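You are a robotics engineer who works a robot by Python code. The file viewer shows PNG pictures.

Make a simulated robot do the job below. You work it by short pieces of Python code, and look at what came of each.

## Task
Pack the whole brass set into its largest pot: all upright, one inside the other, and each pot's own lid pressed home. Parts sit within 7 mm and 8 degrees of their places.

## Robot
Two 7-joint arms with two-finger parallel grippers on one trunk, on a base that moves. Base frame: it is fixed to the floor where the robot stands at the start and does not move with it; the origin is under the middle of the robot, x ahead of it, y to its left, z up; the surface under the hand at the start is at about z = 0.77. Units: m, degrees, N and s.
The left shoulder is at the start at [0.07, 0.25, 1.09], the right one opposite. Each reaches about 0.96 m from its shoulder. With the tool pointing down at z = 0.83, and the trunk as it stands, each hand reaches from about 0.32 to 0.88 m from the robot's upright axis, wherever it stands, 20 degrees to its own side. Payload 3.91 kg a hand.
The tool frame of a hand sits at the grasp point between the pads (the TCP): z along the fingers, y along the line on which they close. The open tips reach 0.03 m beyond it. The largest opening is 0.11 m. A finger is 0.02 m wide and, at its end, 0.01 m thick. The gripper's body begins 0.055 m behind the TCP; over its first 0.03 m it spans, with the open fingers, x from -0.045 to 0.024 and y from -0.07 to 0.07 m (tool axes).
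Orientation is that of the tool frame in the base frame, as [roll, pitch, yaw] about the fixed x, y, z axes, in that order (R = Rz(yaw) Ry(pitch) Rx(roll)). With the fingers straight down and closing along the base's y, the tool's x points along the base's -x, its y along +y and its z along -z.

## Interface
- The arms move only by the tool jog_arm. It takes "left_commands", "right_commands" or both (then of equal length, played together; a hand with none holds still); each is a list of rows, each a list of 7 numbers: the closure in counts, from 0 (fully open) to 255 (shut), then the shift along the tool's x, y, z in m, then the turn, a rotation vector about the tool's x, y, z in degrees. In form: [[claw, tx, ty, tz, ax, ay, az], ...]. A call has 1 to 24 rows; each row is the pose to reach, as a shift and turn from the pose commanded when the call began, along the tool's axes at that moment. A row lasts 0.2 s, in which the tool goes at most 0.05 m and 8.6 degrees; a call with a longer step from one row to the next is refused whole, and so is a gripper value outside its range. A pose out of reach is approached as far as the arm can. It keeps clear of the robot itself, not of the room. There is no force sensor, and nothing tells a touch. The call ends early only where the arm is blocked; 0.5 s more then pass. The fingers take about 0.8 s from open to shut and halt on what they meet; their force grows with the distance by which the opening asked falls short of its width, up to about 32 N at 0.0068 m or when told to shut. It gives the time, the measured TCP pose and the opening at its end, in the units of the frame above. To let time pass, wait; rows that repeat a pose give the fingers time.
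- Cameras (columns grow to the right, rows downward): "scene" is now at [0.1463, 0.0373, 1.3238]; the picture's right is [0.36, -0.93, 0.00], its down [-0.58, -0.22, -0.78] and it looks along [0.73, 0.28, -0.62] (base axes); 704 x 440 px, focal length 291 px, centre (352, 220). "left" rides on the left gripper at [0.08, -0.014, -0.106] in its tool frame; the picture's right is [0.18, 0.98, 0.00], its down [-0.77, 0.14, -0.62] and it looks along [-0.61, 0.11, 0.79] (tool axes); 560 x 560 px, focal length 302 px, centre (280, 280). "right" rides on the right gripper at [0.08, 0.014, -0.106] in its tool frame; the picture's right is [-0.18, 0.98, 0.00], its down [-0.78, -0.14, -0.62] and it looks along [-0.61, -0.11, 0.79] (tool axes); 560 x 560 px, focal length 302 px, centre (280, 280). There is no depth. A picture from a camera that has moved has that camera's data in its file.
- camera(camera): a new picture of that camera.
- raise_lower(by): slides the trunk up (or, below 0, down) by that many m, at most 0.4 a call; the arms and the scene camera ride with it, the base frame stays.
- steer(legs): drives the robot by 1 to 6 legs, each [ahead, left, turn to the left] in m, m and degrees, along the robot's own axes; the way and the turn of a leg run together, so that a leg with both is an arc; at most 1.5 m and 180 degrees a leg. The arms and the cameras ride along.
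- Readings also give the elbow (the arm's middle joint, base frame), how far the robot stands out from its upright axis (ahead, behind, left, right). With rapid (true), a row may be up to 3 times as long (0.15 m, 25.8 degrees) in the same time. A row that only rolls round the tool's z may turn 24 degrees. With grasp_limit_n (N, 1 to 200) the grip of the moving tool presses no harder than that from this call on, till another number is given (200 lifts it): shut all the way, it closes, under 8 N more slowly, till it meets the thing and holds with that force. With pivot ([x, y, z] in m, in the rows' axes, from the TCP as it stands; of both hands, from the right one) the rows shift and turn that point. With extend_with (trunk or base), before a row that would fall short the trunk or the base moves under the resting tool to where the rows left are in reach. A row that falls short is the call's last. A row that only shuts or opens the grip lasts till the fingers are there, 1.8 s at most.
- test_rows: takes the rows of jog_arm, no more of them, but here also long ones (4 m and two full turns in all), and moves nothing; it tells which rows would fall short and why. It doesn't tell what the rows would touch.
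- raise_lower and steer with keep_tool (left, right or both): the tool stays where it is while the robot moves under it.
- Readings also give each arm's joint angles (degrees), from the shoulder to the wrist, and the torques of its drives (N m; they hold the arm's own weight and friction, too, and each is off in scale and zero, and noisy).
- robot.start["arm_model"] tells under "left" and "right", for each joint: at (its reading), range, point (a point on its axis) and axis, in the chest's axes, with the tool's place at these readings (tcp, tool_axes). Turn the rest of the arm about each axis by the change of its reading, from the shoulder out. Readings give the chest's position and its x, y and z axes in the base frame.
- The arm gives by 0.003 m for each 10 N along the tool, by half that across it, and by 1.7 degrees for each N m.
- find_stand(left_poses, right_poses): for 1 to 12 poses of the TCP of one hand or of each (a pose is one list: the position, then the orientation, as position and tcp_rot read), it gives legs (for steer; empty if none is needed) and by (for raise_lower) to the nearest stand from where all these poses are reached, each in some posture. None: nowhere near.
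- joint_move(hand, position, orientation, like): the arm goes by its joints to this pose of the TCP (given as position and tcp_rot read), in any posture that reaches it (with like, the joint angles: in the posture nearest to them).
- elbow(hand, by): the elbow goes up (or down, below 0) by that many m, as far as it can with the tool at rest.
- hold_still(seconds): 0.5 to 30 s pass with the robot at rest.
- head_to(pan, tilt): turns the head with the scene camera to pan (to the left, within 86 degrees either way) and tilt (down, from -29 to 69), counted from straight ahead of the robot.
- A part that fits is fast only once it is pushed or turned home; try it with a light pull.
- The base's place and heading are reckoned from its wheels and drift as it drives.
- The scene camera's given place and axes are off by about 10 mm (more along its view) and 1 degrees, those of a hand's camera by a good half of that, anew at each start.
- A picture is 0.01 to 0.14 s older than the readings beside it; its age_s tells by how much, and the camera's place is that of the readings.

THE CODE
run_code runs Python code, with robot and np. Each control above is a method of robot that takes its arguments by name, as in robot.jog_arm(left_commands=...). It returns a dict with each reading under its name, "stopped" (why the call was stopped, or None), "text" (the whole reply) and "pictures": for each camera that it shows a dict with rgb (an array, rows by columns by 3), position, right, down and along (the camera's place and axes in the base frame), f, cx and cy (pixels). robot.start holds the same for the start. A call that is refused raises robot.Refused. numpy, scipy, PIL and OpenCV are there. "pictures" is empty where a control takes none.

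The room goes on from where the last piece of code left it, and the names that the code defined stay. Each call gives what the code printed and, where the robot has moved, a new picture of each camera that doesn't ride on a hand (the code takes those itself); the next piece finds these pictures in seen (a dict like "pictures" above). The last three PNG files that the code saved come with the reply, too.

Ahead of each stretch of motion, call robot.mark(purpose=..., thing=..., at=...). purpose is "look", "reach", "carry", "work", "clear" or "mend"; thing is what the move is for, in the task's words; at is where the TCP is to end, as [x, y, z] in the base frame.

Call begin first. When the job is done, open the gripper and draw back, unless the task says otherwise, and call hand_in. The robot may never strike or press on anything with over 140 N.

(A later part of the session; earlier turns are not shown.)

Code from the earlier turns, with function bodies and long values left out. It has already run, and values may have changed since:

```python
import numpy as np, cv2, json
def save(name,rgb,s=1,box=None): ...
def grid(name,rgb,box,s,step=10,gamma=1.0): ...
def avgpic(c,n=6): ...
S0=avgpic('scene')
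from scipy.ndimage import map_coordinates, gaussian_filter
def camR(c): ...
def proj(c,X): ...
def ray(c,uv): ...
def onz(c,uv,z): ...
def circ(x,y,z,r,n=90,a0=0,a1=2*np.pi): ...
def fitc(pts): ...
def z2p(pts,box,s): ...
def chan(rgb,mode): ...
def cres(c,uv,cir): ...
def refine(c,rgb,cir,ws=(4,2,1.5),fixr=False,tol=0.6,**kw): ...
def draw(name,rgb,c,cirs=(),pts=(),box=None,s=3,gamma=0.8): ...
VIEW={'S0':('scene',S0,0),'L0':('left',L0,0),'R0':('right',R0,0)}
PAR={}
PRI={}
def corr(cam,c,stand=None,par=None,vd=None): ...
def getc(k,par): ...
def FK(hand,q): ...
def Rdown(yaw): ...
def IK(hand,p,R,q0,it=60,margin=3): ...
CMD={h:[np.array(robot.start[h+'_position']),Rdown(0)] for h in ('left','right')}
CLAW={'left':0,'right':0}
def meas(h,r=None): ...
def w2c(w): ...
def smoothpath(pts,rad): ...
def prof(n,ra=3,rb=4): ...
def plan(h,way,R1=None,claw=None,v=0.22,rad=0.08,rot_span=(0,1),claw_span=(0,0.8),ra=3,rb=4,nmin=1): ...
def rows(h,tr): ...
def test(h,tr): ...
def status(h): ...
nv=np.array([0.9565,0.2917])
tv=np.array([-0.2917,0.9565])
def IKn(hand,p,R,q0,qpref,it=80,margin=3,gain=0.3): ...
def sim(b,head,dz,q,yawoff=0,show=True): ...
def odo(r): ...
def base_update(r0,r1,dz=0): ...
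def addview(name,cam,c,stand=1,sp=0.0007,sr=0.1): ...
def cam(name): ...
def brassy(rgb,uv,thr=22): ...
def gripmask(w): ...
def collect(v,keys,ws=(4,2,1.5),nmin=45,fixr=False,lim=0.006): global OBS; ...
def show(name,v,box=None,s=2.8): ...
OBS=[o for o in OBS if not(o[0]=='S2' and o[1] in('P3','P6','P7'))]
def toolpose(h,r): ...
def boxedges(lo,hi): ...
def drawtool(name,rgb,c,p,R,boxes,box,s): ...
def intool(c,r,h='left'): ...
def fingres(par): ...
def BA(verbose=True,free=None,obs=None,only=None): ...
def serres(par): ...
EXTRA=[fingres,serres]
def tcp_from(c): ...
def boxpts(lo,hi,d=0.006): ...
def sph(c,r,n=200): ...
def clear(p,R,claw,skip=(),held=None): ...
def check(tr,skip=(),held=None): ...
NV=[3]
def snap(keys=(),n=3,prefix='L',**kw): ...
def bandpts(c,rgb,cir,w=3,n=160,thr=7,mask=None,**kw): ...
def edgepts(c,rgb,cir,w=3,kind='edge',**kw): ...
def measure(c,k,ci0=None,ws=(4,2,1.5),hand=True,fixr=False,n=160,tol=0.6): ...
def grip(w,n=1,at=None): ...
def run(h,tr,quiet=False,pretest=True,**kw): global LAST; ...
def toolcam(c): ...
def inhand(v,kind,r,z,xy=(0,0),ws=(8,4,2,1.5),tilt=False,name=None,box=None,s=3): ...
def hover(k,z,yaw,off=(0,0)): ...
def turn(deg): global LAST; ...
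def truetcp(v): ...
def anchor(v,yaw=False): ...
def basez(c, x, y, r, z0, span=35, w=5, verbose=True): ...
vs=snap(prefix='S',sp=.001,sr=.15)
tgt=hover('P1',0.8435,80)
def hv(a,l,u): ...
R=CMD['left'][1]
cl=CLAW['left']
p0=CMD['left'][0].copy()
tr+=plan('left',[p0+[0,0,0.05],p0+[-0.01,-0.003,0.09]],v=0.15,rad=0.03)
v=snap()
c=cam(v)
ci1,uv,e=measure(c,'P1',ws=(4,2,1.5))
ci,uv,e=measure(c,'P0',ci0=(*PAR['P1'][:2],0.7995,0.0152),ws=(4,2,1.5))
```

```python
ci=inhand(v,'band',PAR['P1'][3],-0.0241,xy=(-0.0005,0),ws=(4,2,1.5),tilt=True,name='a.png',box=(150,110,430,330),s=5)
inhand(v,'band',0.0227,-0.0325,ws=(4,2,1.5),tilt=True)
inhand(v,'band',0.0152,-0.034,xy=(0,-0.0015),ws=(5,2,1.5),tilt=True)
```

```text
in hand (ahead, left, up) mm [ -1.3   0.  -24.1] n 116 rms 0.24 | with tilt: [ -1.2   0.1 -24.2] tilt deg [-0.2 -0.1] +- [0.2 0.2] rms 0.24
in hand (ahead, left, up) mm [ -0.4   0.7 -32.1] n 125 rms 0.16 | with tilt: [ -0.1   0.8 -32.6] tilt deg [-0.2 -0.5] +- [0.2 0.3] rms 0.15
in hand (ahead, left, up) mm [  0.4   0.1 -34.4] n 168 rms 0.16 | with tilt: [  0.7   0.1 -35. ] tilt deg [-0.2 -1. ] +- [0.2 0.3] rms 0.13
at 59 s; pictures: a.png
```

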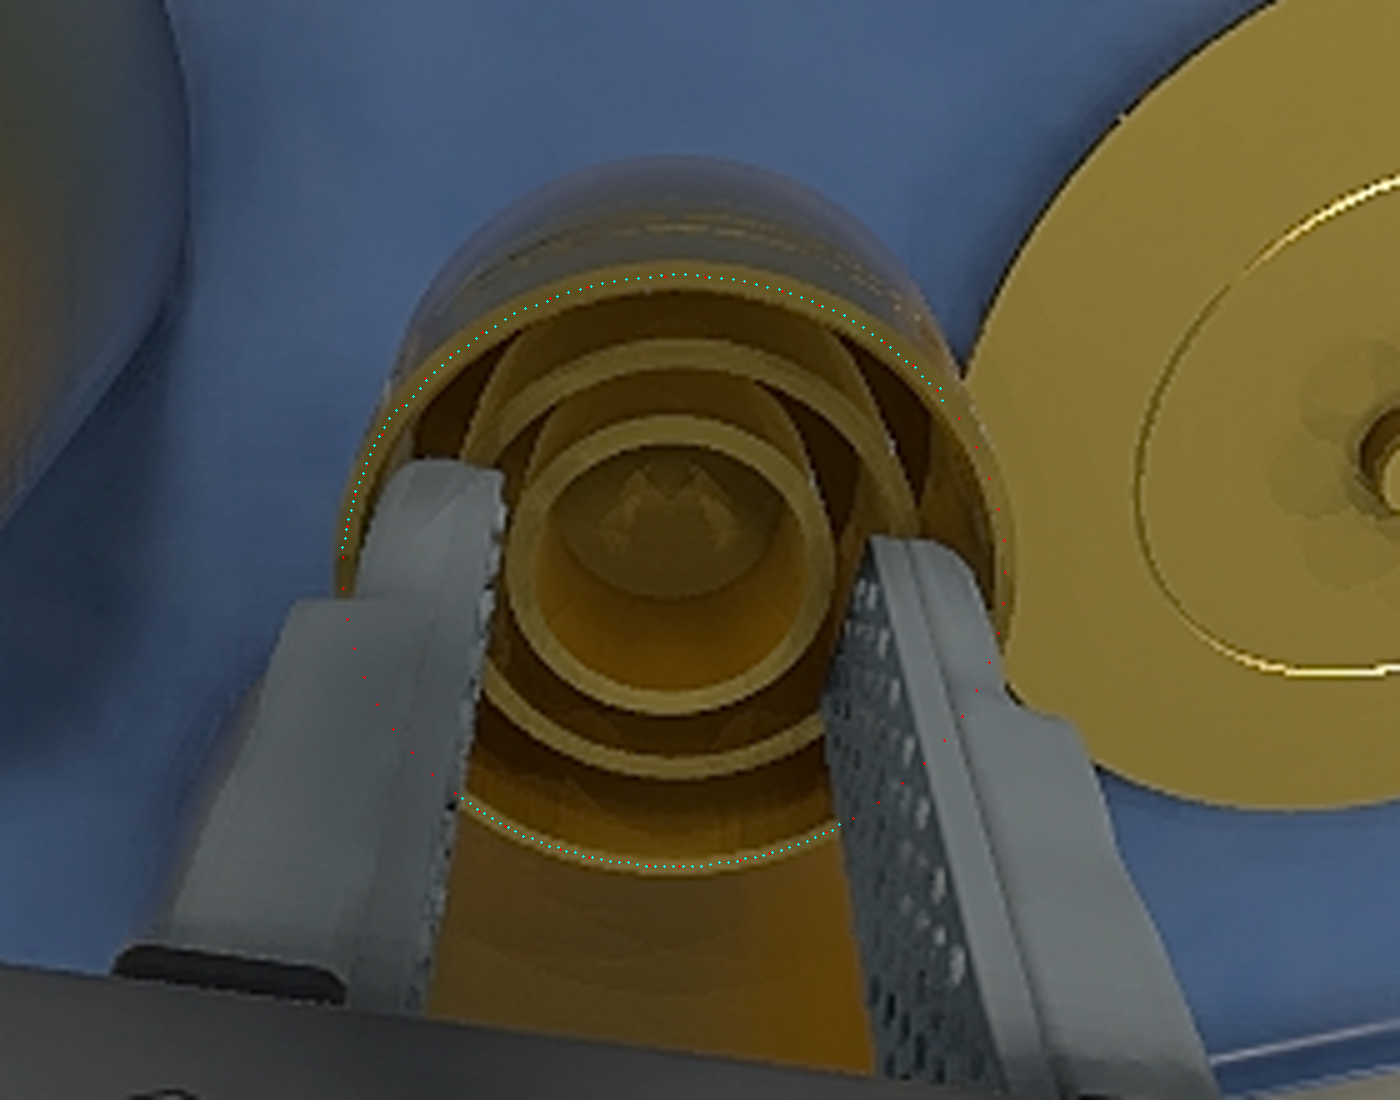

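```python
anchor(v)
tgt=np.array([0.761,0.678,0.8337])
robot.mark(purpose="mend",thing="nest of the three smallest brass pots",at=[float(x) for x in tgt])
tr=plan('left',[np.r_[tgt[:2],0.88],tgt],v=0.10,rad=0.03)
tr+=grip(0.028,at=tr[-1])
check(tr,skip=['P1'])
run('left',tr)
v=snap(); ci=inhand(v,'band',PAR['P1'][3],-0.0241,xy=(-0.0013,0),ws=(4,2,1.5),tilt=True,name='a.png',box=(150,110,430,330),s=4)
```

```text
anchor shift mm [-0.8  1.5 -0.6] rot [-0.22  0.28  0.24]
least clearance (0.0195, 'body', 'P5') at row 8 of 9 ; end (0.0195, 'body', 'P5')
left t 61.3 pos [0.7608 0.6763 0.8333] err mm [-0.2 -1.7 -0.4] rot err [-0.   -0.    0.41] w 0.0286 stopped None
   q [81.8, 108.8, -106.7, 81.3, 96.8, -66.3, 70.6] tau [0.12, 3.92, 7.64, 0.17, 0.13, -0.23, 0.01] elbow [0.4303, 0.602, 1.1693] chest z 1.1607
L20 cam TCP [0.76   0.6773 0.8343] minus cmd mm [-1.  -0.7  0.6] rot [-0.2   0.16  0.26]
in hand (ahead, left, up) mm [ -1.    0.4 -24.2] n 143 rms 0.21 | with tilt: [ -1.1   0.3 -23.8] tilt deg [-0.1  0.5] +- [0.2 0.1] rms 0.18
at 61 s; pictures: scene, a.png
```

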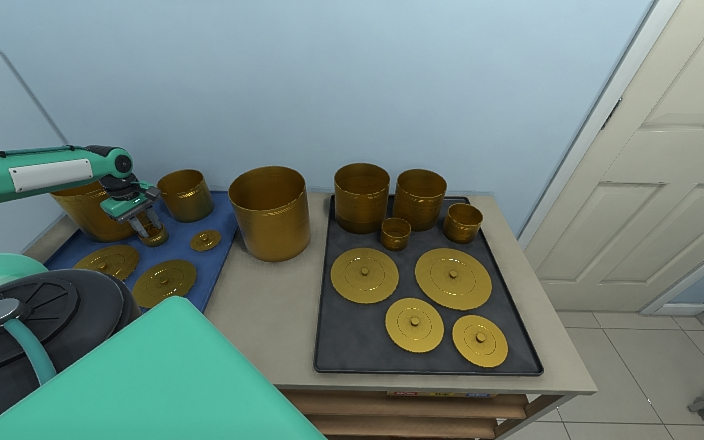

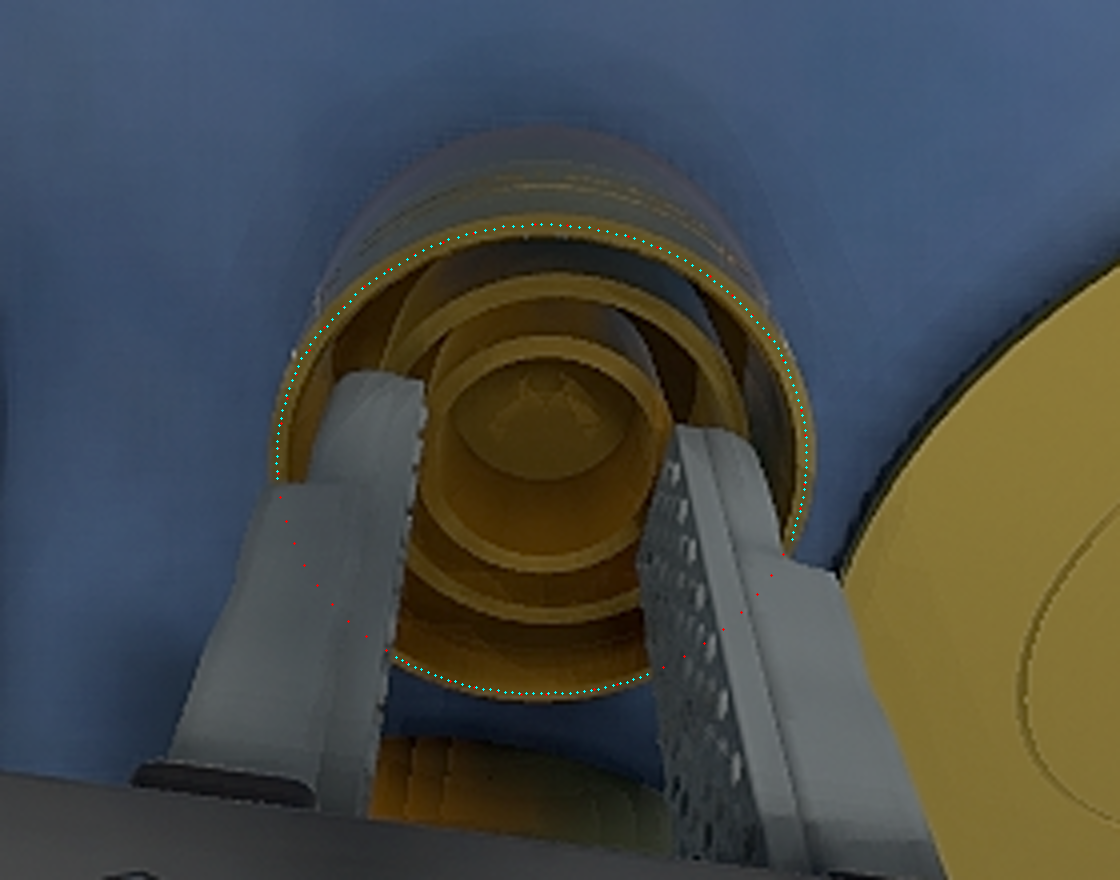

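```python
def moved(k,xy,z=None):
    global OBS
    old='X%s_%d'%(k,NV[0]); 
    if k[0]=='P':
        PAR[old]=PAR[k].copy(); PRI[old]=(PAR[k].copy(),np.array([.005,.005,.001,.0002]))
        OBS=[(a,old if b==k else b,u) for a,b,u in OBS]
        PAR[k]=np.r_[xy,PAR[k][2] if z is None else z,PAR[k][3]]; PRI[k]=(PAR[k].copy(),np.array([.005,.005,.0007,.0001]))
p,R=truetcp(v); moved('P1',(p+R@np.diag([-1,1,-1.])@ci[:3])[:2]); print(PAR['P1'])
collect(v,['P1'],ws=(3,1.5))
vs_,us_=np.meshgrid(np.arange(0.57,1.16,0.004),np.arange(-0.58,0.75,0.004),indexing='ij')
G=np.c_[vs_.ravel()[:,None]*nv+us_.ravel()[:,None]*tv,np.full(vs_.size,0.785)]
seenm=np.zeros(len(G),bool)
for name in VIEW:
    c=cam(name); q=(G-c['position'])@camR(c); uv=proj(c,G); H,W=c['rgb'].shape[:2]
    ok=(q[:,2]>0.02)&(uv[:,0]>1)&(uv[:,0]<W-2)&(uv[:,1]>1)&(uv[:,1]<H-2)
    for k in range(2,10):
        x,y,z,r=PAR['P%d'%k]; a=G[:,:2]; t=np.clip((z-0.785)/(c['position'][2]-0.785),0,1); b=a+(c['position'][:2]-a)*t
        d=b-a; s_=np.clip((([x,y]-a)*d).sum(1)/(d*d).sum(1),0,1); ok&=np.linalg.norm(a+d*s_[:,None]-[x,y],axis=1)>r+0.001
    ii=np.where(ok)[0]; col=c['rgb'][uv[ii,1].astype(int),uv[ii,0].astype(int)].astype(int)
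    if VIEW[name][0]!='scene':
        m=gripmask(0).copy(); m[185:,20:540]|=(name in('L0','L2','R0'))&((np.arange(20,540)<200)|(np.arange(20,540)>380))[None,:]
        if name not in('L0','L2','R0'): m[165:,150:430]=True
        ii=ii[~m[uv[ii,1].astype(int),uv[ii,0].astype(int)]]
    elif name not in ('S0','S2'): ii=ii[:0]
    elif name=='S0': ii=ii[uv[ii,0]<380]
    else: ii=ii[uv[ii,0]>140]
    seenm[ii]=True
img=np.full((*vs_.shape,3),255,np.uint8); img[~seenm.reshape(vs_.shape)]=(255,0,0)
for k in range(1,10):
    x,y,z,r=PAR['P%d'%k]; img[(np.hypot(G[:,0]-x,G[:,1]-y)<r+.002).reshape(vs_.shape)]=(200,160,0)
save('a.png',img[::-1,::-1],4)
save('b.png',S0['rgb'],4,(110,285,540,420))
```

```text
[0.75995234 0.67632541 0.80966511 0.03098057]
L20 P1 [-0.   0.3  0.   0.1] 114 0.23
at 61 s; pictures: a.png, b.png
```

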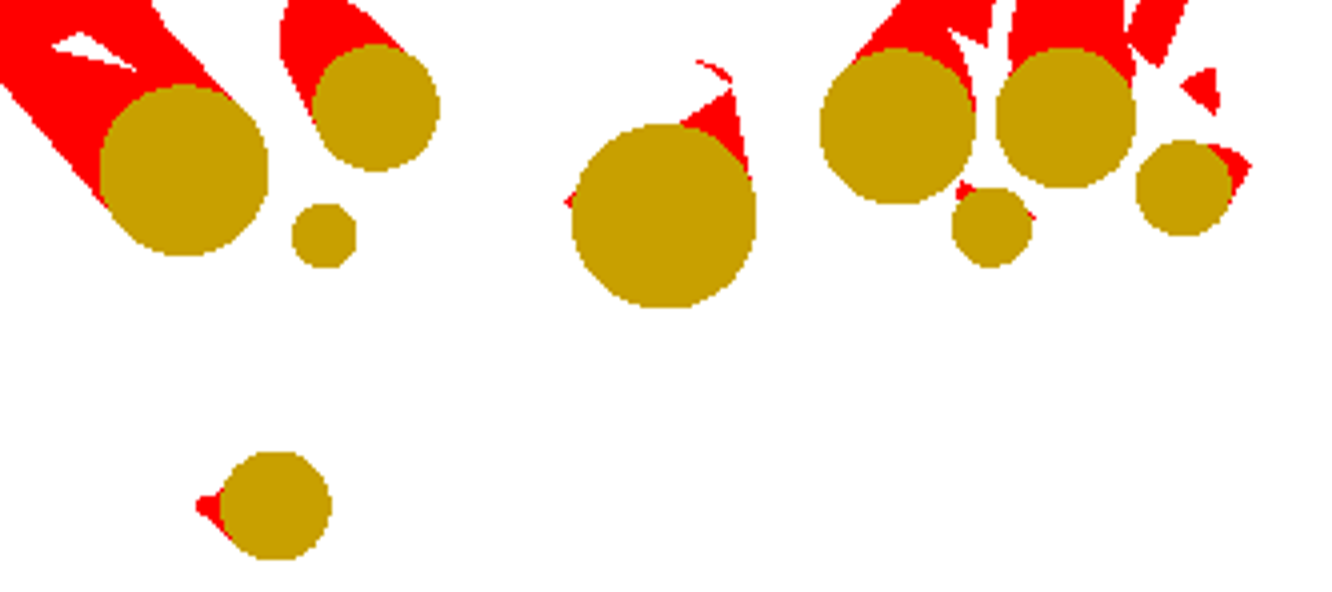

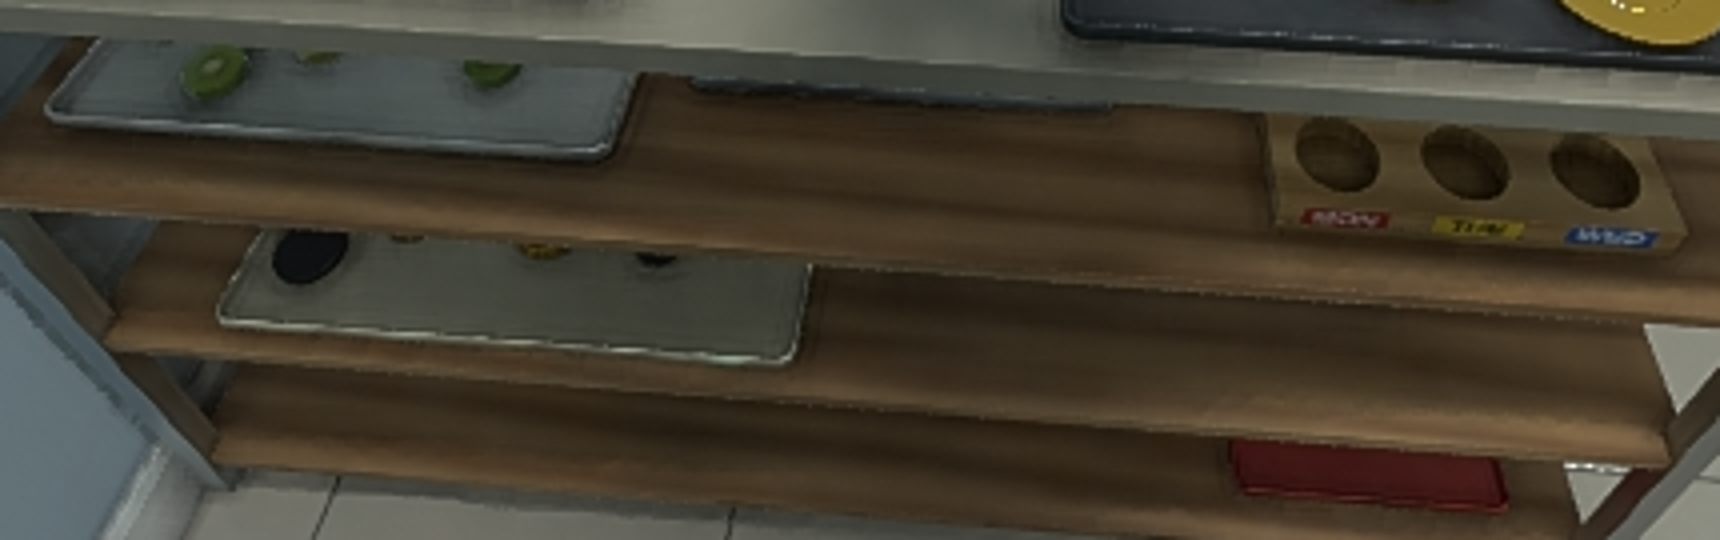

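```python
BA(only=['P1']); anchor(v,yaw=True)
p0=CMD['left'][0].copy()
tgt=hover('L1',0.875,80)
tr=plan('left',[p0+[-0.003,0,0.085],tgt+[0.01,0.005,0.06],tgt],claw=w2c(0.036),claw_span=(0.3,0.8),rad=0.06,v=0.24)
check(tr,skip=['P1'])
robot.mark(purpose="reach",thing="lid 1 (smallest brass lid)",at=[float(x) for x in hover('L1',0.812,80)])
run('left',tr)
v=snap(); collect(v,['L1','P4'],ws=(6,3,1.5),nmin=25,lim=0.008)
BA(only=['L1','P4','zl','rl','v_'+v]); c=cam(v)
draw('a.png',c['rgb'],c,[],[o[2] for o in OBS if o[0]==v],box=(100,0,500,300),s=4,gamma=0.65);
```

```text
P1 [0.76   0.6765 0.8098 0.031 ] +- [1.1 1.  0.5 0.1]
bad fits []
anchor shift mm [-0.4 -0.7  0.4] rot [-0.16  0.15  0.27]
least clearance (0.0244, 'back', 'P8') at row 1 of 12 ; end (0.0504, 'finger', 'P4')
left t 64.9 pos [0.4679 0.7628 0.8744] err mm [-0.2 -1.3 -0.6] rot err [ 0.08 -0.12  0.04] w 0.0356 stopped None
   q [86.4, 144.5, -105.2, 90.3, 92.9, -72.6, 44.9] tau [-13.97, 0.49, 9.6, 0.46, 0.05, -0.11, -0.03] elbow [0.191, 0.5421, 1.1779] chest z 1.1599
L21 cam TCP [0.4677 0.7632 0.873 ] minus cmd mm [-0.4 -0.9 -2. ] rot [-0.06  0.02 -0.08]
L21 L1 [ 1.4 -1.5  0.  -0.5] 150 0.13 
L21 P4 [ 0.9  0.4  0.  -0.9] 37 0.08 
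L1 [0.4683 0.764 ] +- [0.6 0.7]
zl [0.7792] +- [0.6]
rl [0.0255 0.0075] +- [0.1 0. ]
P4 [0.4871 0.6446 0.8636 0.0535] +- [0.6 0.6 0.7 0.1]
v_L21 [-0.0005  0.0002  0.0016  0.0016  0.0007  0.0002] +- [0.5 0.6 0.4 1.5 1.6 1.5]
bad fits [('S1', 'L1', 0.33)]
at 65 s; pictures: scene, a.png
```

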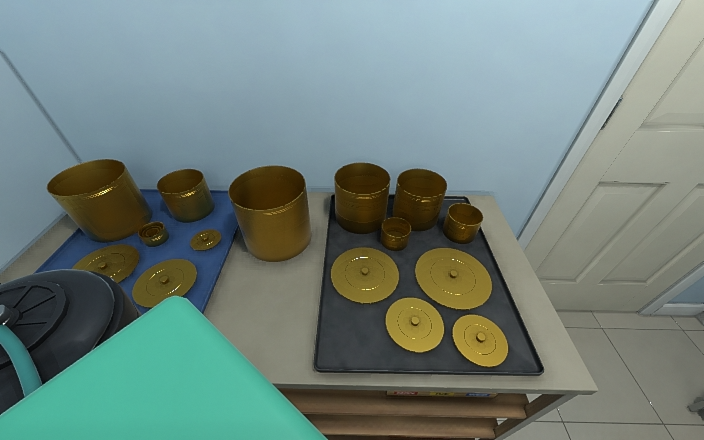

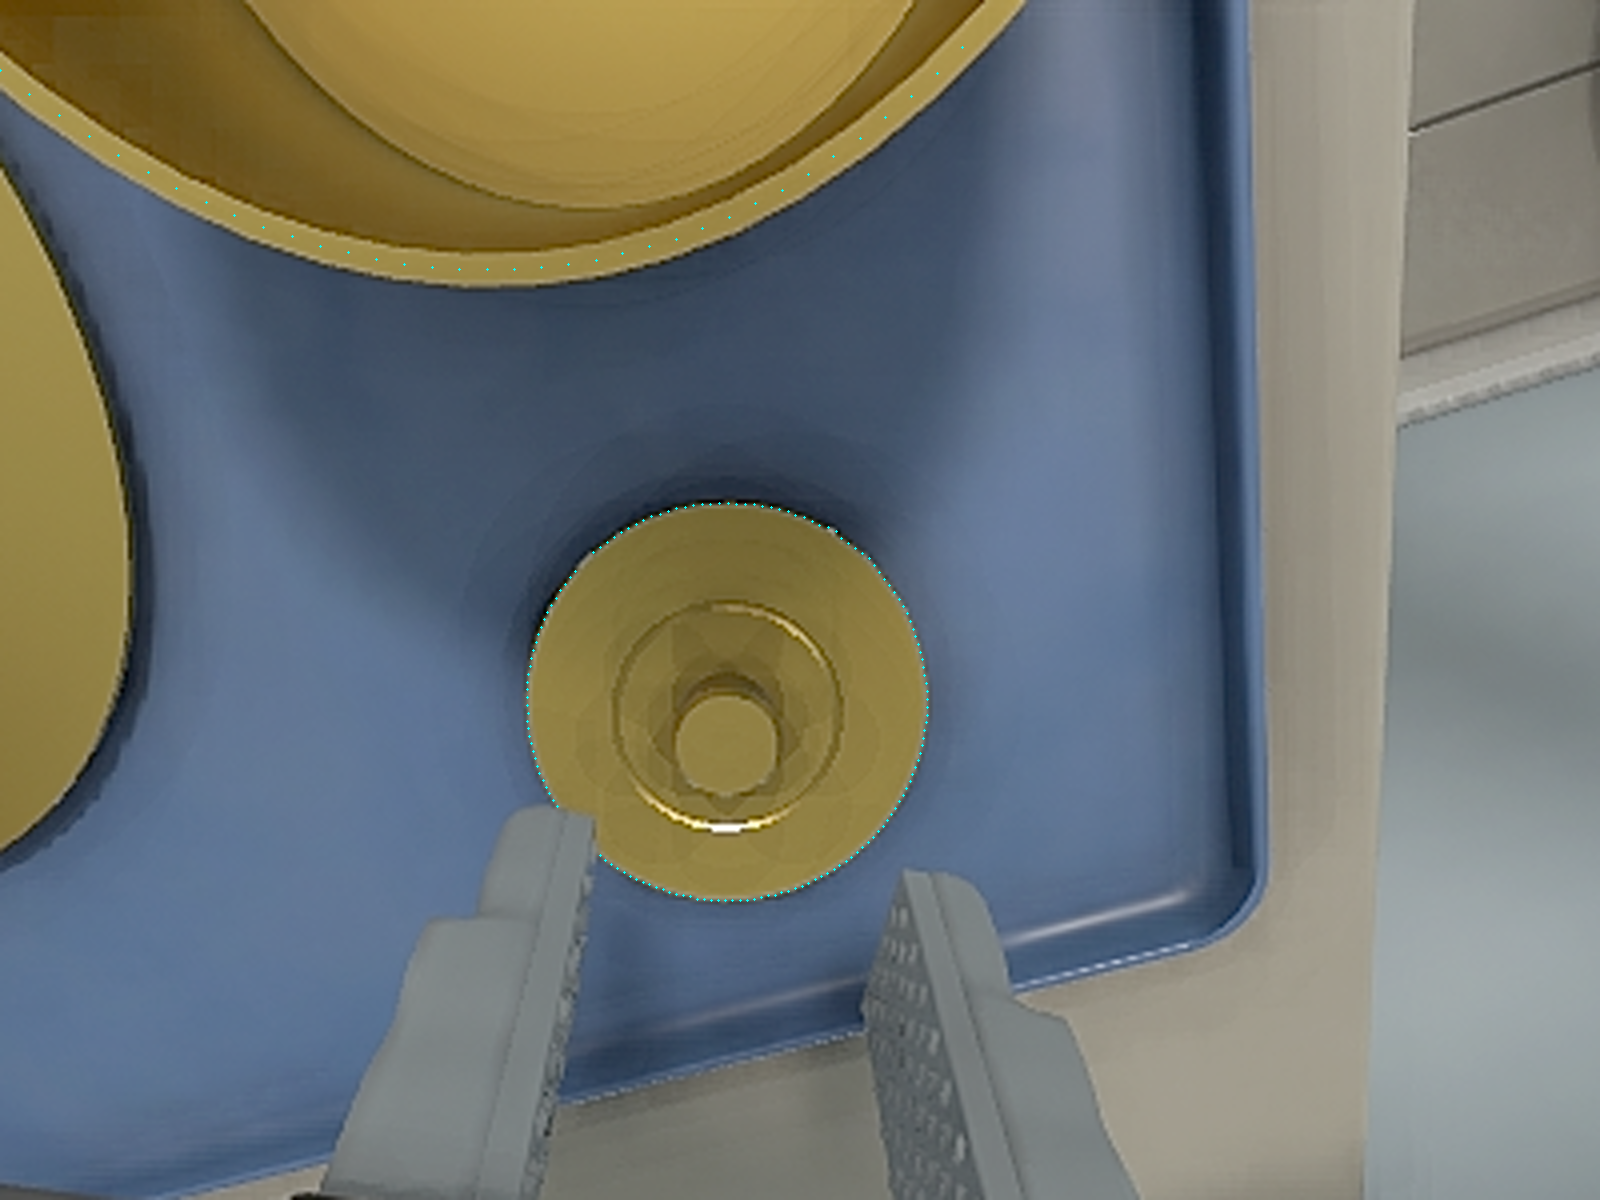

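```python
def knob(c,x,y,zl,h0=0.010,r0=0.008):
    I=gaussian_filter(c['rgb'].astype(np.float32)[...,:2].mean(2),0.6); best=None
    for h in np.arange(0.005,0.016,0.00025):
        for r in np.arange(0.006,0.011,0.0002):
            a=[proj(c,circ(x,y,zl+h,r+d,48)) for d in (-0.0004,0.0004)]
            g=(map_coordinates(I,a[0][:,::-1].T,order=1)-map_coordinates(I,a[1][:,::-1].T,order=1)).mean()
            if best is None or g>best[0]: best=(g,h,r)
    return np.round(best,4)
for vv,k in [(v,'L1'),('L7','L7'),('L15','L7'),('L9','L7'),('L2','L8'),('L2','L9')]:
    cc=cam(vv); ci,uv,e=measure(cc,k,ws=(2,1.5)); print(vv,k,knob(cc,*ci[:3]),np.round(ci-getc(k,PAR),4))
anchor(v)
tgt=hover('L1',0.8115,80,(-0.0005,0))
tr=plan('left',[np.r_[tgt[:2],0.84],tgt],claw=w2c(0.030),v=0.11,rad=0.02)
check(tr)
run('left',tr)
v=snap(); collect(v,['L1'],ws=(6,3,1.5),nmin=25,lim=0.008)
ci=inhand(v,'edge',0.0326,-0.032,ws=(6,3,1.5),tilt=True,name='a.png',box=(150,110,430,330),s=5)
print(knob(toolcam(VIEW[v][1]),*ci[:3]))
```

```text
L21 L1 [2.42817e+01 1.10000e-02 8.00000e-03] [-0.     -0.0001  0.     -0.0001]
L7 L7 [2.24178e+01 1.08000e-02 8.00000e-03] [ 0.0001 -0.      0.     -0.    ]
L15 L7 [2.58535e+01 1.08000e-02 8.00000e-03] [-0. -0.  0. -0.]
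L9 L7 [2.00108e+01 1.05000e-02 8.00000e-03] [-0.     -0.0001  0.     -0.    ]
L2 L8 [2.12804e+01 9.30000e-03 7.60000e-03] [ 0.0001 -0.0001  0.     -0.    ]
L2 L9 [1.33533e+01 9.80000e-03 7.60000e-03] [ 0.      0.      0.     -0.0003]
anchor shift mm [-0.9 -0.4 -0.3] rot [ 0.03  0.06 -0.04]
least clearance (0.0363, 'body', 'P4') at row 5 of 5 ; end (0.0363, 'body', 'P4')
left t 66.6 pos [0.4695 0.7637 0.812 ] err mm [ 1.1 -0.8  0.5] rot err [-0.   -0.    0.04] w 0.0324 stopped None
   q [86.6, 140.7, -115.0, 86.8, 94.6, -63.1, 44.4] tau [-12.82, 1.79, 8.29, -0.65, 0.04, 0.08, -0.08] elbow [0.2115, 0.5551, 1.1667] chest z 1.1592
L22 cam TCP [0.4694 0.7644 0.8113] minus cmd mm [ 1.  -0.1 -0.2] rot [-0.18  0.1   0.  ]
L22 L1 [ 0.7 -1.   0.  -0.1] 115 0.15 
in hand (ahead, left, up) mm [ -1.9   0.  -31.1] n 148 rms 0.20 | with tilt: [ -1.8   0.  -31.1] tilt deg [ 0.1 -0.1] +- [0.2 0.1] rms 0.19
[1.88834e+01 1.08000e-02 8.00000e-03]
at 67 s; pictures: scene, a.png
```

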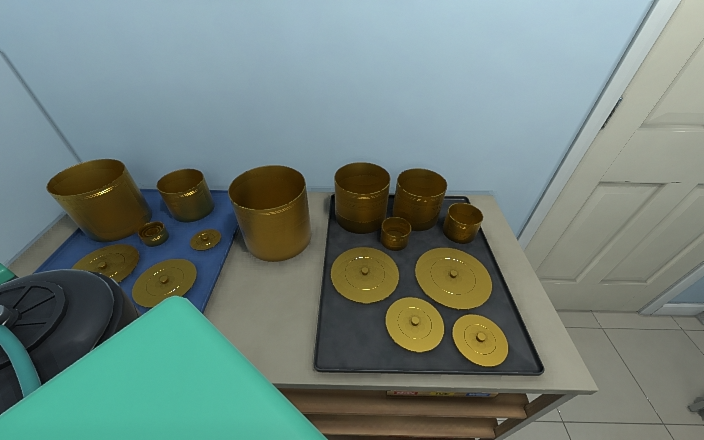

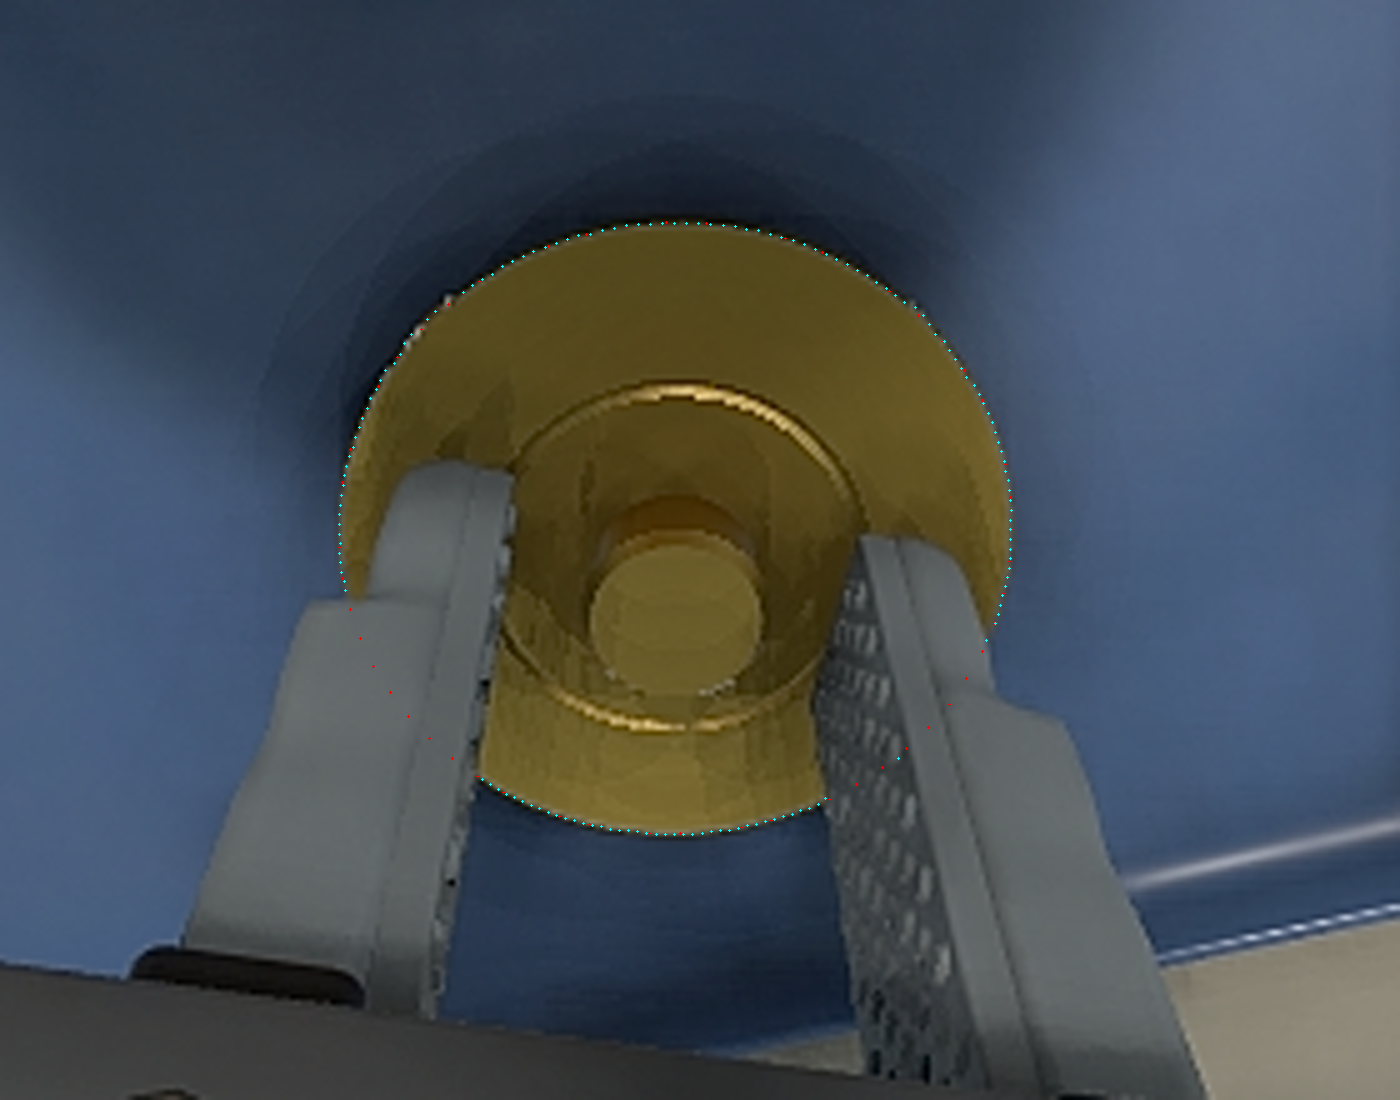

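```python
PAR['eb']=np.zeros(3); PRI['eb']=(np.zeros(3),np.full(3,0.0005))
CI={'scene':0,'left':1,'right':2}
def BA(verbose=True,free=None,obs=None,only=None):
    obs=obs or OBS
    keys=[k for k in PAR if free is None or k in free]; n=np.cumsum([0]+[len(PAR[k]) for k in keys])
    x=np.concatenate([PAR[k] for k in keys]); idx={k:np.arange(n[i],n[i+1]) for i,k in enumerate(keys)}
    blocks=[]
    for v,k,uv in obs:
        u=uv[::max(1,len(uv)//24)]
        dep=['c_'+VIEW[v][0],'s_%d'%VIEW[v][2],'v_'+v,k]+(['zl','rl','eb'] if k[0]=='L' else [])
        blocks.append(((lambda par,v=v,k=k,u=u: (cres(corr(*VIEW[v],par=par,vd=par.get('v_'+v)),u,getc(k,par))-(1000*par['eb'][CI[VIEW[v][0]]] if k[0]=='L' else 0))/0.5),dep))
    blocks+=[(f,getattr(f,'dep',['c_left','fing'])) for f in EXTRA]
    blocks+=[((lambda par,k=k: (par[k]-PRI[k][0])/PRI[k][1]),[k]) for k in PRI]
    for it in range(4):
        H=np.eye(len(x))*1e-3; g=np.zeros(len(x))
        for f,dep in blocks:
            dep=[d for d in dep if d in idx]
            if not dep: continue
            r0=f(PAR); J=[]
            for d in dep:
                for j in range(len(PAR[d])):
                    p=dict(PAR); p[d]=PAR[d].copy(); p[d][j]+=1e-5; J.append((f(p)-r0)/1e-5)
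            J=np.array(J).T; ii=np.concatenate([idx[d] for d in dep]); H[np.ix_(ii,ii)]+=J.T@J; g[ii]+=J.T@r0
        dx=-np.linalg.solve(H,g); x=x+dx
        for k in keys: PAR[k]=x[idx[k]].copy()
        if np.abs(dx).max()<1e-4: break
    sd=np.sqrt(np.diag(np.linalg.inv(H)))
    if verbose:
        for k in keys:
            if (only is None and not k.startswith('v_')) or (only is not None and k in only): print(k,np.round(PAR[k],5 if k in('rl','ser','eb') else 4),'+-',np.round(sd[idx[k]]*1000,1))
        bad=[(o[0],o[1],round(float(np.sqrt((b[0](PAR)**2).mean()))*0.5,2)) for o,b in zip(obs,blocks) if np.sqrt((b[0](PAR)**2).mean())*0.5>0.4]
        if bad: print('bad fits',bad)
BA(only=['c_left','zl','rl','ser','eb','L1','P1','v_'+v])
RL=lambda k: PAR['rl'][0]+PAR['rl'][1]*k
ci=inhand(v,'edge',RL(1),-0.032,ws=(3,1.5))
```

```text
c_left [-0.0015  0.0046  0.0092 -0.0042 -0.0035  0.0001] +- [0.2 0.3 0.3 1.  1.  0.7]
L1 [0.4687 0.7638] +- [0.6 0.6]
zl [0.7794] +- [0.6]
rl [0.02535 0.00749] +- [0.1 0. ]
P1 [0.7595 0.6768 0.8098 0.031 ] +- [1.  1.  0.5 0.1]
ser [0.02305 0.00758 0.7916  0.01801] +- [0.2 0.  0.9 0.2]
v_L22 [-0.0003  0.0004  0.0002  0.0003  0.0002  0.0001] +- [0.5 0.5 0.4 1.6 1.7 1.7]
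eb [8.0e-05 1.0e-05 2.6e-04] +- [0.  0.1 0.1]
in hand (ahead, left, up) mm [ -1.3   0.1 -32.1] n 148 rms 0.20
at 67 s; pictures: none, as the robot has not moved
```

```python
anchor(v)
p0=CMD['left'][0].copy(); R=CMD['left'][1]; p1=p0+hv(-0.0006,0,-0.0012)
run('left',[(w2c(0.024),p1,R),(255,p1,R)],grasp_limit_n=200)
v=snap(); LH=inhand(v,'edge',RL(1),-0.031,xy=(-0.001,0),ws=(4,2,1.5),tilt=True)
tgt=hover('P1',0.905,80,LH[:2])
tr=plan('left',[p1+[0,0,0.10],tgt+[-0.02,0.005,0.02],tgt],rad=0.05,v=0.22)
check(tr,held=(0.033,0.006))
robot.mark(purpose="carry",thing="lid 1 (smallest brass lid)",at=[float(x) for x in hover('P1',0.843,80)])
run('left',tr)
v=snap(); LH=inhand(v,'edge',RL(1),LH[2],xy=LH[:2],ws=(3,2,1.5),tilt=True)
collect(v,['P1','L7','L6','P5'],ws=(4,2,1.5),nmin=20); c=cam(v)
draw('a.png',c['rgb'],c,[PAR['P1']],[o[2] for o in OBS if o[0]==v],box=(100,60,500,320),s=4,gamma=0.65);
```

```text
anchor shift mm [0.8 0.6 0.1] rot [-0.17  0.12  0.03]
left t 67.2 pos [0.4692 0.7636 0.812 ] err mm [ 0.1 -0.9  1.6] rot err [-0.   -0.    0.04] w 0.0153 stopped None
   q [86.7, 140.7, -115.0, 86.8, 94.5, -63.1, 44.4] tau [-12.79, 0.96, 7.12, 0.46, 0.25, -0.24, 0.0] elbow [0.2115, 0.5551, 1.1667] chest z 1.1593
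L23 cam TCP [0.469  0.7644 0.8114] minus cmd mm [-0.1 -0.2  1. ] rot [-0.16  0.1   0.02]
in hand (ahead, left, up) mm [ -1.4   0.1 -32.2] n 149 rms 0.14 | with tilt: [ -1.4   0.1 -32.2] tilt deg [ 0.2 -0.1] +- [0.1 0.1] rms 0.14
least clearance (0.0258, 'held', 'P4') at row 4 of 12 ; end (0.0338, 'back', 'P8')
left t 70.8 pos [0.7593 0.6792 0.9056] err mm [-0.6  1.   0.6] rot err [-0.   -0.    0.04] w 0.0153 stopped None
   q [73.4, 112.1, -91.9, 84.1, 98.2, -73.5, 70.7] tau [-0.31, 7.02, 9.03, -1.26, 0.03, 0.06, 0.0] elbow [0.4124, 0.5998, 1.1965] chest z 1.1604
L24 cam TCP [0.7597 0.6794 0.9042] minus cmd mm [-0.2  1.2 -0.8] rot [-0.13  0.2  -0.06]
in hand (ahead, left, up) mm [ -1.4   0.2 -32.1] n 110 rms 0.23 | with tilt: [ -1.4   0.2 -32. ] tilt deg [-0.1  0.2] +- [0.2 0.2] rms 0.22
L24 P1 [0.8 0.5 0.  0. ] 73 0.11 
L24 L7 [0.4 1.2 0.  0.1] 141 0.13 
L24 L6 [0.4 1.  0.  0.1] 38 0.12 
L24 P5 [0.8 1.  0.  0.1] 41 0.08
at 71 s; pictures: scene, a.png
```

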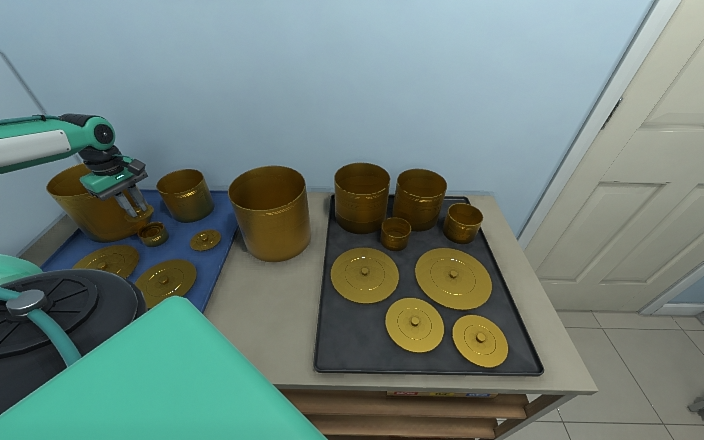

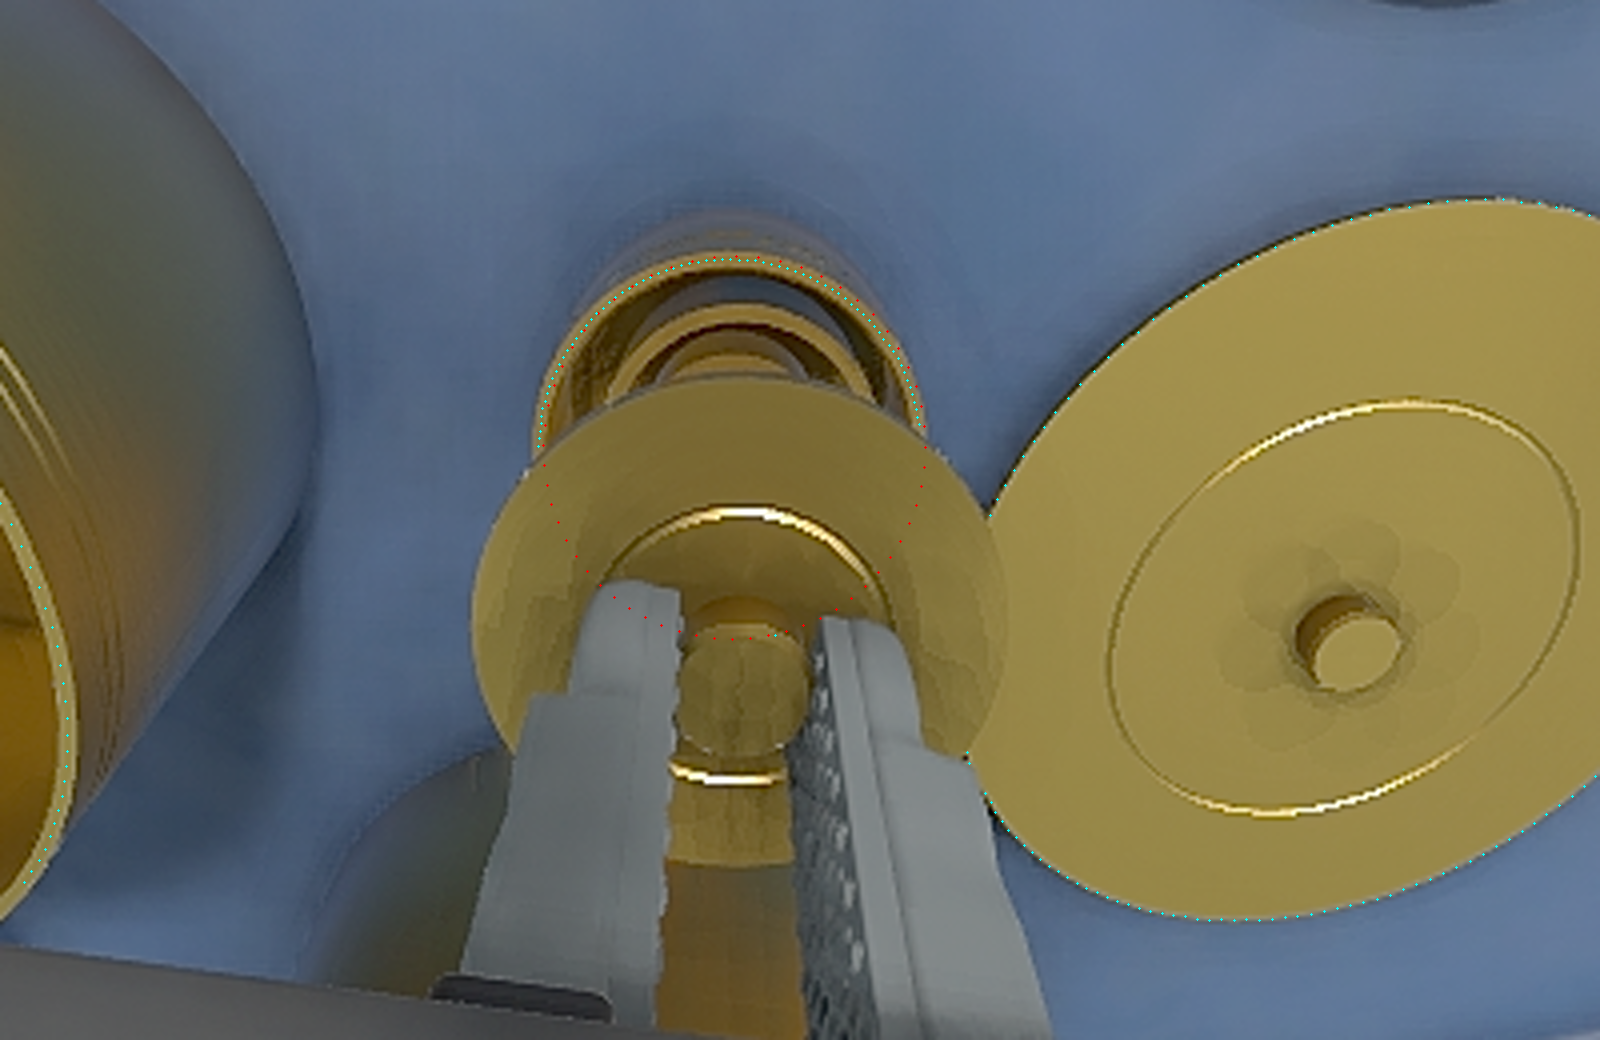

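```python
BA(only=['P1','v_'+v]); anchor(v)
tgt=hover('P1',0.853,80,LH[:2])
tr=plan('left',[np.r_[tgt[:2],0.875],tgt],v=0.10,rad=0.02)
check(tr,skip=['P1'])
run('left',tr)
v=snap(); collect(v,['L7','L6','P5'],ws=(4,2,1.5),nmin=15); BA(free=['v_'+v],obs=[o for o in OBS if o[0]==v],only=['v_'+v])
def lidpos(v,LH):
    p,R=truetcp(v); return p+R@np.diag([-1,1,-1.])@LH[:3]
print('lid top centre minus rim centre mm',np.round((lidpos(v,LH)-PAR['P1'][:3])*1000,1))
c=cam(v); x,y,z,r=PAR['P1']
draw('a.png',c['rgb'],c,[(x,y,z,r+.0013),(x,y,0.775,r+.0013)],box=(170,110,400,310),s=6,gamma=0.65);
```

```text
P1 [0.7598 0.6762 0.8098 0.031 ] +- [0.4 0.4 0.5 0.1]
v_L24 [-0.0005 -0.0005 -0.0002 -0.0007 -0.0002  0.0005] +- [0.4 0.4 0.3 1.1 1.2 1. ]
anchor shift mm [-0.6  0.6 -1. ] rot [-0.17  0.18 -0.02]
least clearance (0.0238, 'back', 'P8') at row 2 of 5 ; end (0.024, 'back', 'P8')
left t 72.2 pos [0.7616 0.6764 0.8539] err mm [ 1.4 -1.2  0.9] rot err [-0.   -0.    0.04] w 0.0153 stopped None
   q [75.8, 109.5, -100.3, 82.4, 98.4, -67.3, 70.7] tau [0.18, 6.7, 9.03, -0.69, -0.04, 0.0, -0.02] elbow [0.4265, 0.6003, 1.1874] chest z 1.1601
L25 cam TCP [0.7605 0.6775 0.8533] minus cmd mm [ 0.3 -0.1  0.3] rot [-0.2   0.25 -0.08]
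L25 L7 [-1.4  1.1  0.   0.1] 102 0.17 
L25 L6 [-1.8  0.6  0.   0.3] 25 0.11 
v_L25 [ 0.0012 -0.0008 -0.0001  0.0004 -0.0014  0.0018] +- [0.3 0.3 0.3 1.3 1.4 0.9]
lid top centre minus rim centre mm [ 1.4 -0.9 11.3]
at 72 s; pictures: scene, a.png
```

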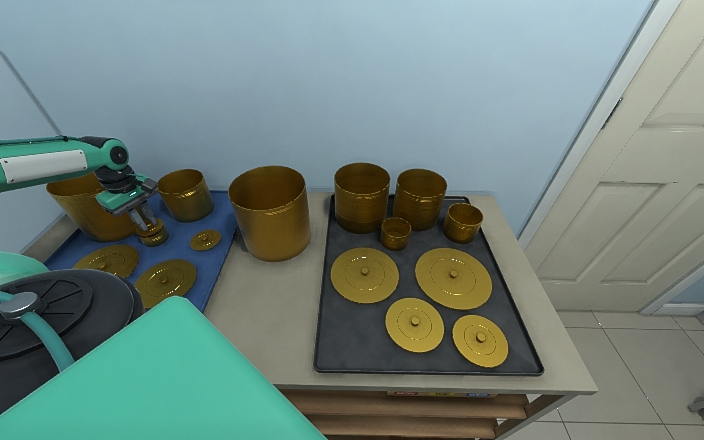

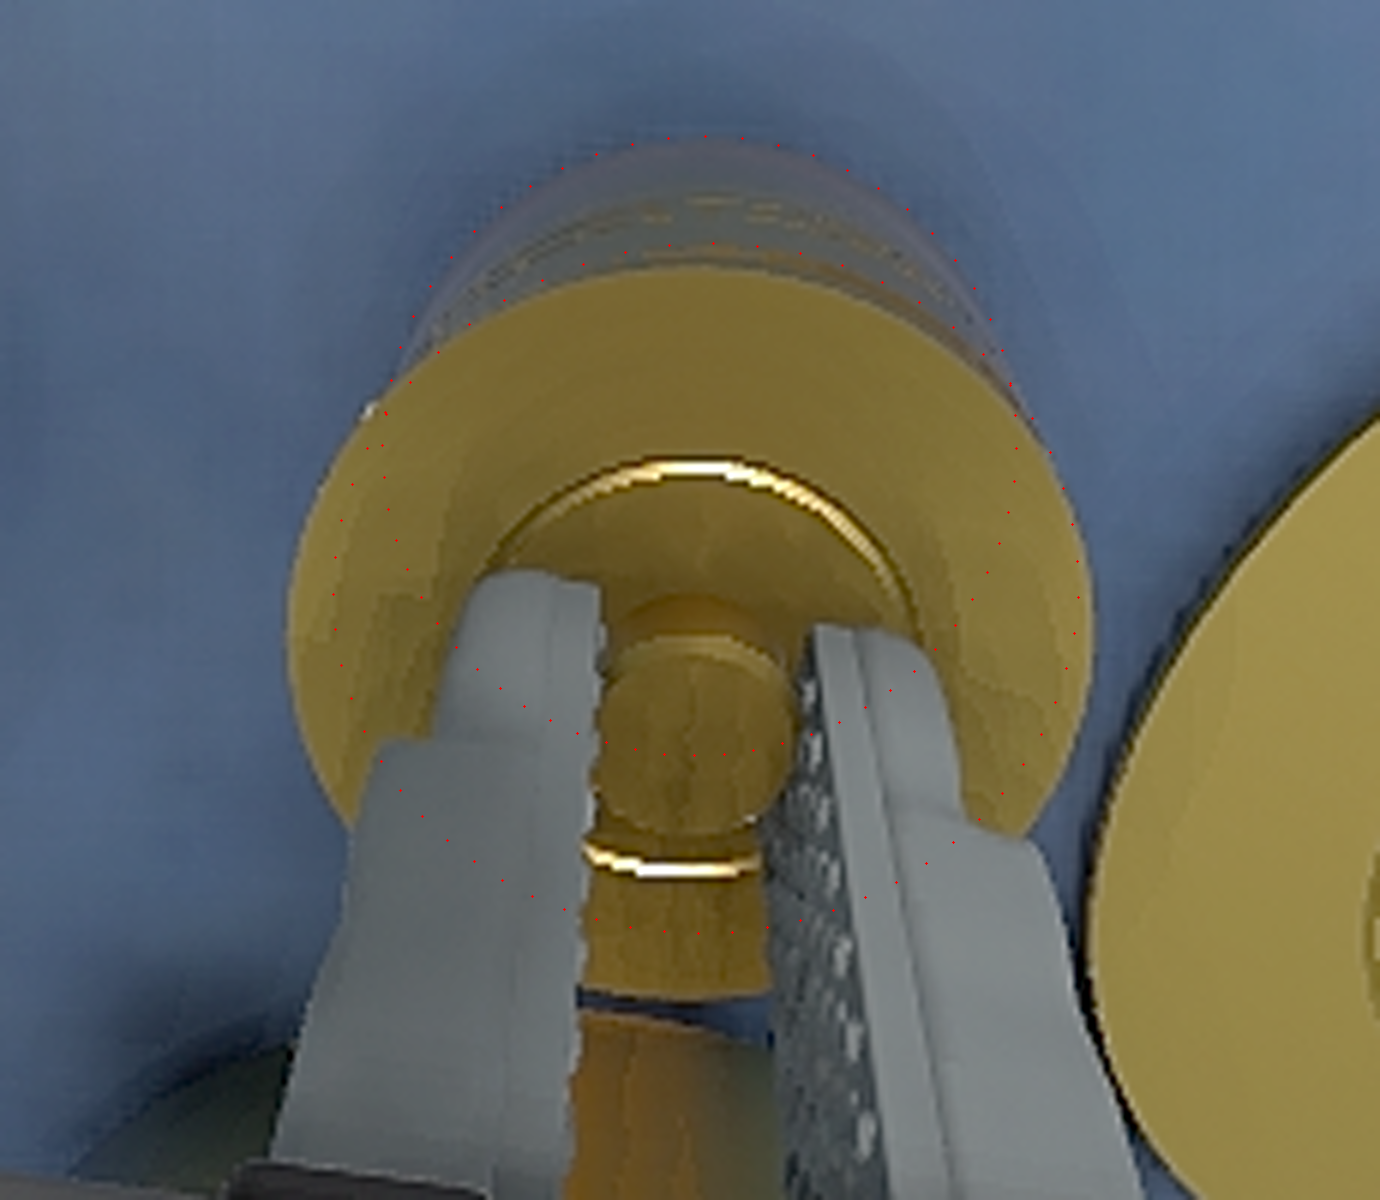

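```python
def selfloc(v,keys,verbose=True):
    collect(v,keys,ws=(5,2,1.5),nmin=15); BA(free=['v_'+v],obs=[o for o in OBS if o[0]==v],verbose=False)
anchor(v)
tgt=hover('P1',0.8485,80,LH[:2]); R=CMD['left'][1]
robot.mark(purpose="work",thing="lid 1 (smallest brass lid)",at=[float(x) for x in hover('P1',0.844,80)])
tr=[(255,tgt+[0,0,0.001],R),(255,tgt-[0,0,0.003],R),(255,tgt-[0,0,0.0075],R)]
run('left',tr)
v=snap(sp=0.001); selfloc(v,['L7','L6','P5'])
LH=inhand(v,'edge',RL(1),LH[2],xy=LH[:2],ws=(3,2,1.5),tilt=True)
print('lid top centre minus rim centre mm',np.round((lidpos(v,LH)-PAR['P1'][:3])*1000,1),'give mm',np.round((truetcp(v)[0]-CMD['left'][0])*1000,1))
c=cam(v); x,y,z,r=PAR['P1']
draw('a.png',c['rgb'],c,[(x,y,z,r+.0013),(x,y,0.775,r+.0013)],box=(170,110,400,310),s=6,gamma=0.65);
```

```text
anchor shift mm [ 1.5 -0.8  0.2] rot [-0.18  0.17  0.04]
left t 73.1 pos [0.7592 0.6766 0.8439] err mm [-1.  -1.   2.9] rot err [ 0.08 -0.12  0.04] w 0.0153 stopped None
   q [75.6, 109.1, -101.7, 81.9, 98.8, -65.6, 70.3] tau [-0.84, 4.62, 5.86, 0.06, 0.43, -0.18, 0.02] elbow [0.4281, 0.6021, 1.1837] chest z 1.1607
L26 cam TCP [0.7591 0.6775 0.8446] minus cmd mm [-1.1 -0.1  3.6] rot [-0.06 -0.04 -0.02]
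L26 L7 [ 0.1 -0.6  0.  -0.1] 80 0.17 
L26 L6 [-0.  -0.2  0.  -0.4] 22 0.12 
in hand (ahead, left, up) mm [ -1.4   0.1 -32.2] n 148 rms 0.14 | with tilt: [ -1.4   0.1 -32.3] tilt deg [-0.  -0.2] +- [0.1 0.1] rms 0.14
lid top centre minus rim centre mm [-0.9  0.6  2.7] give mm [-1.   0.5  3.7]
at 73 s; pictures: scene, a.png
```

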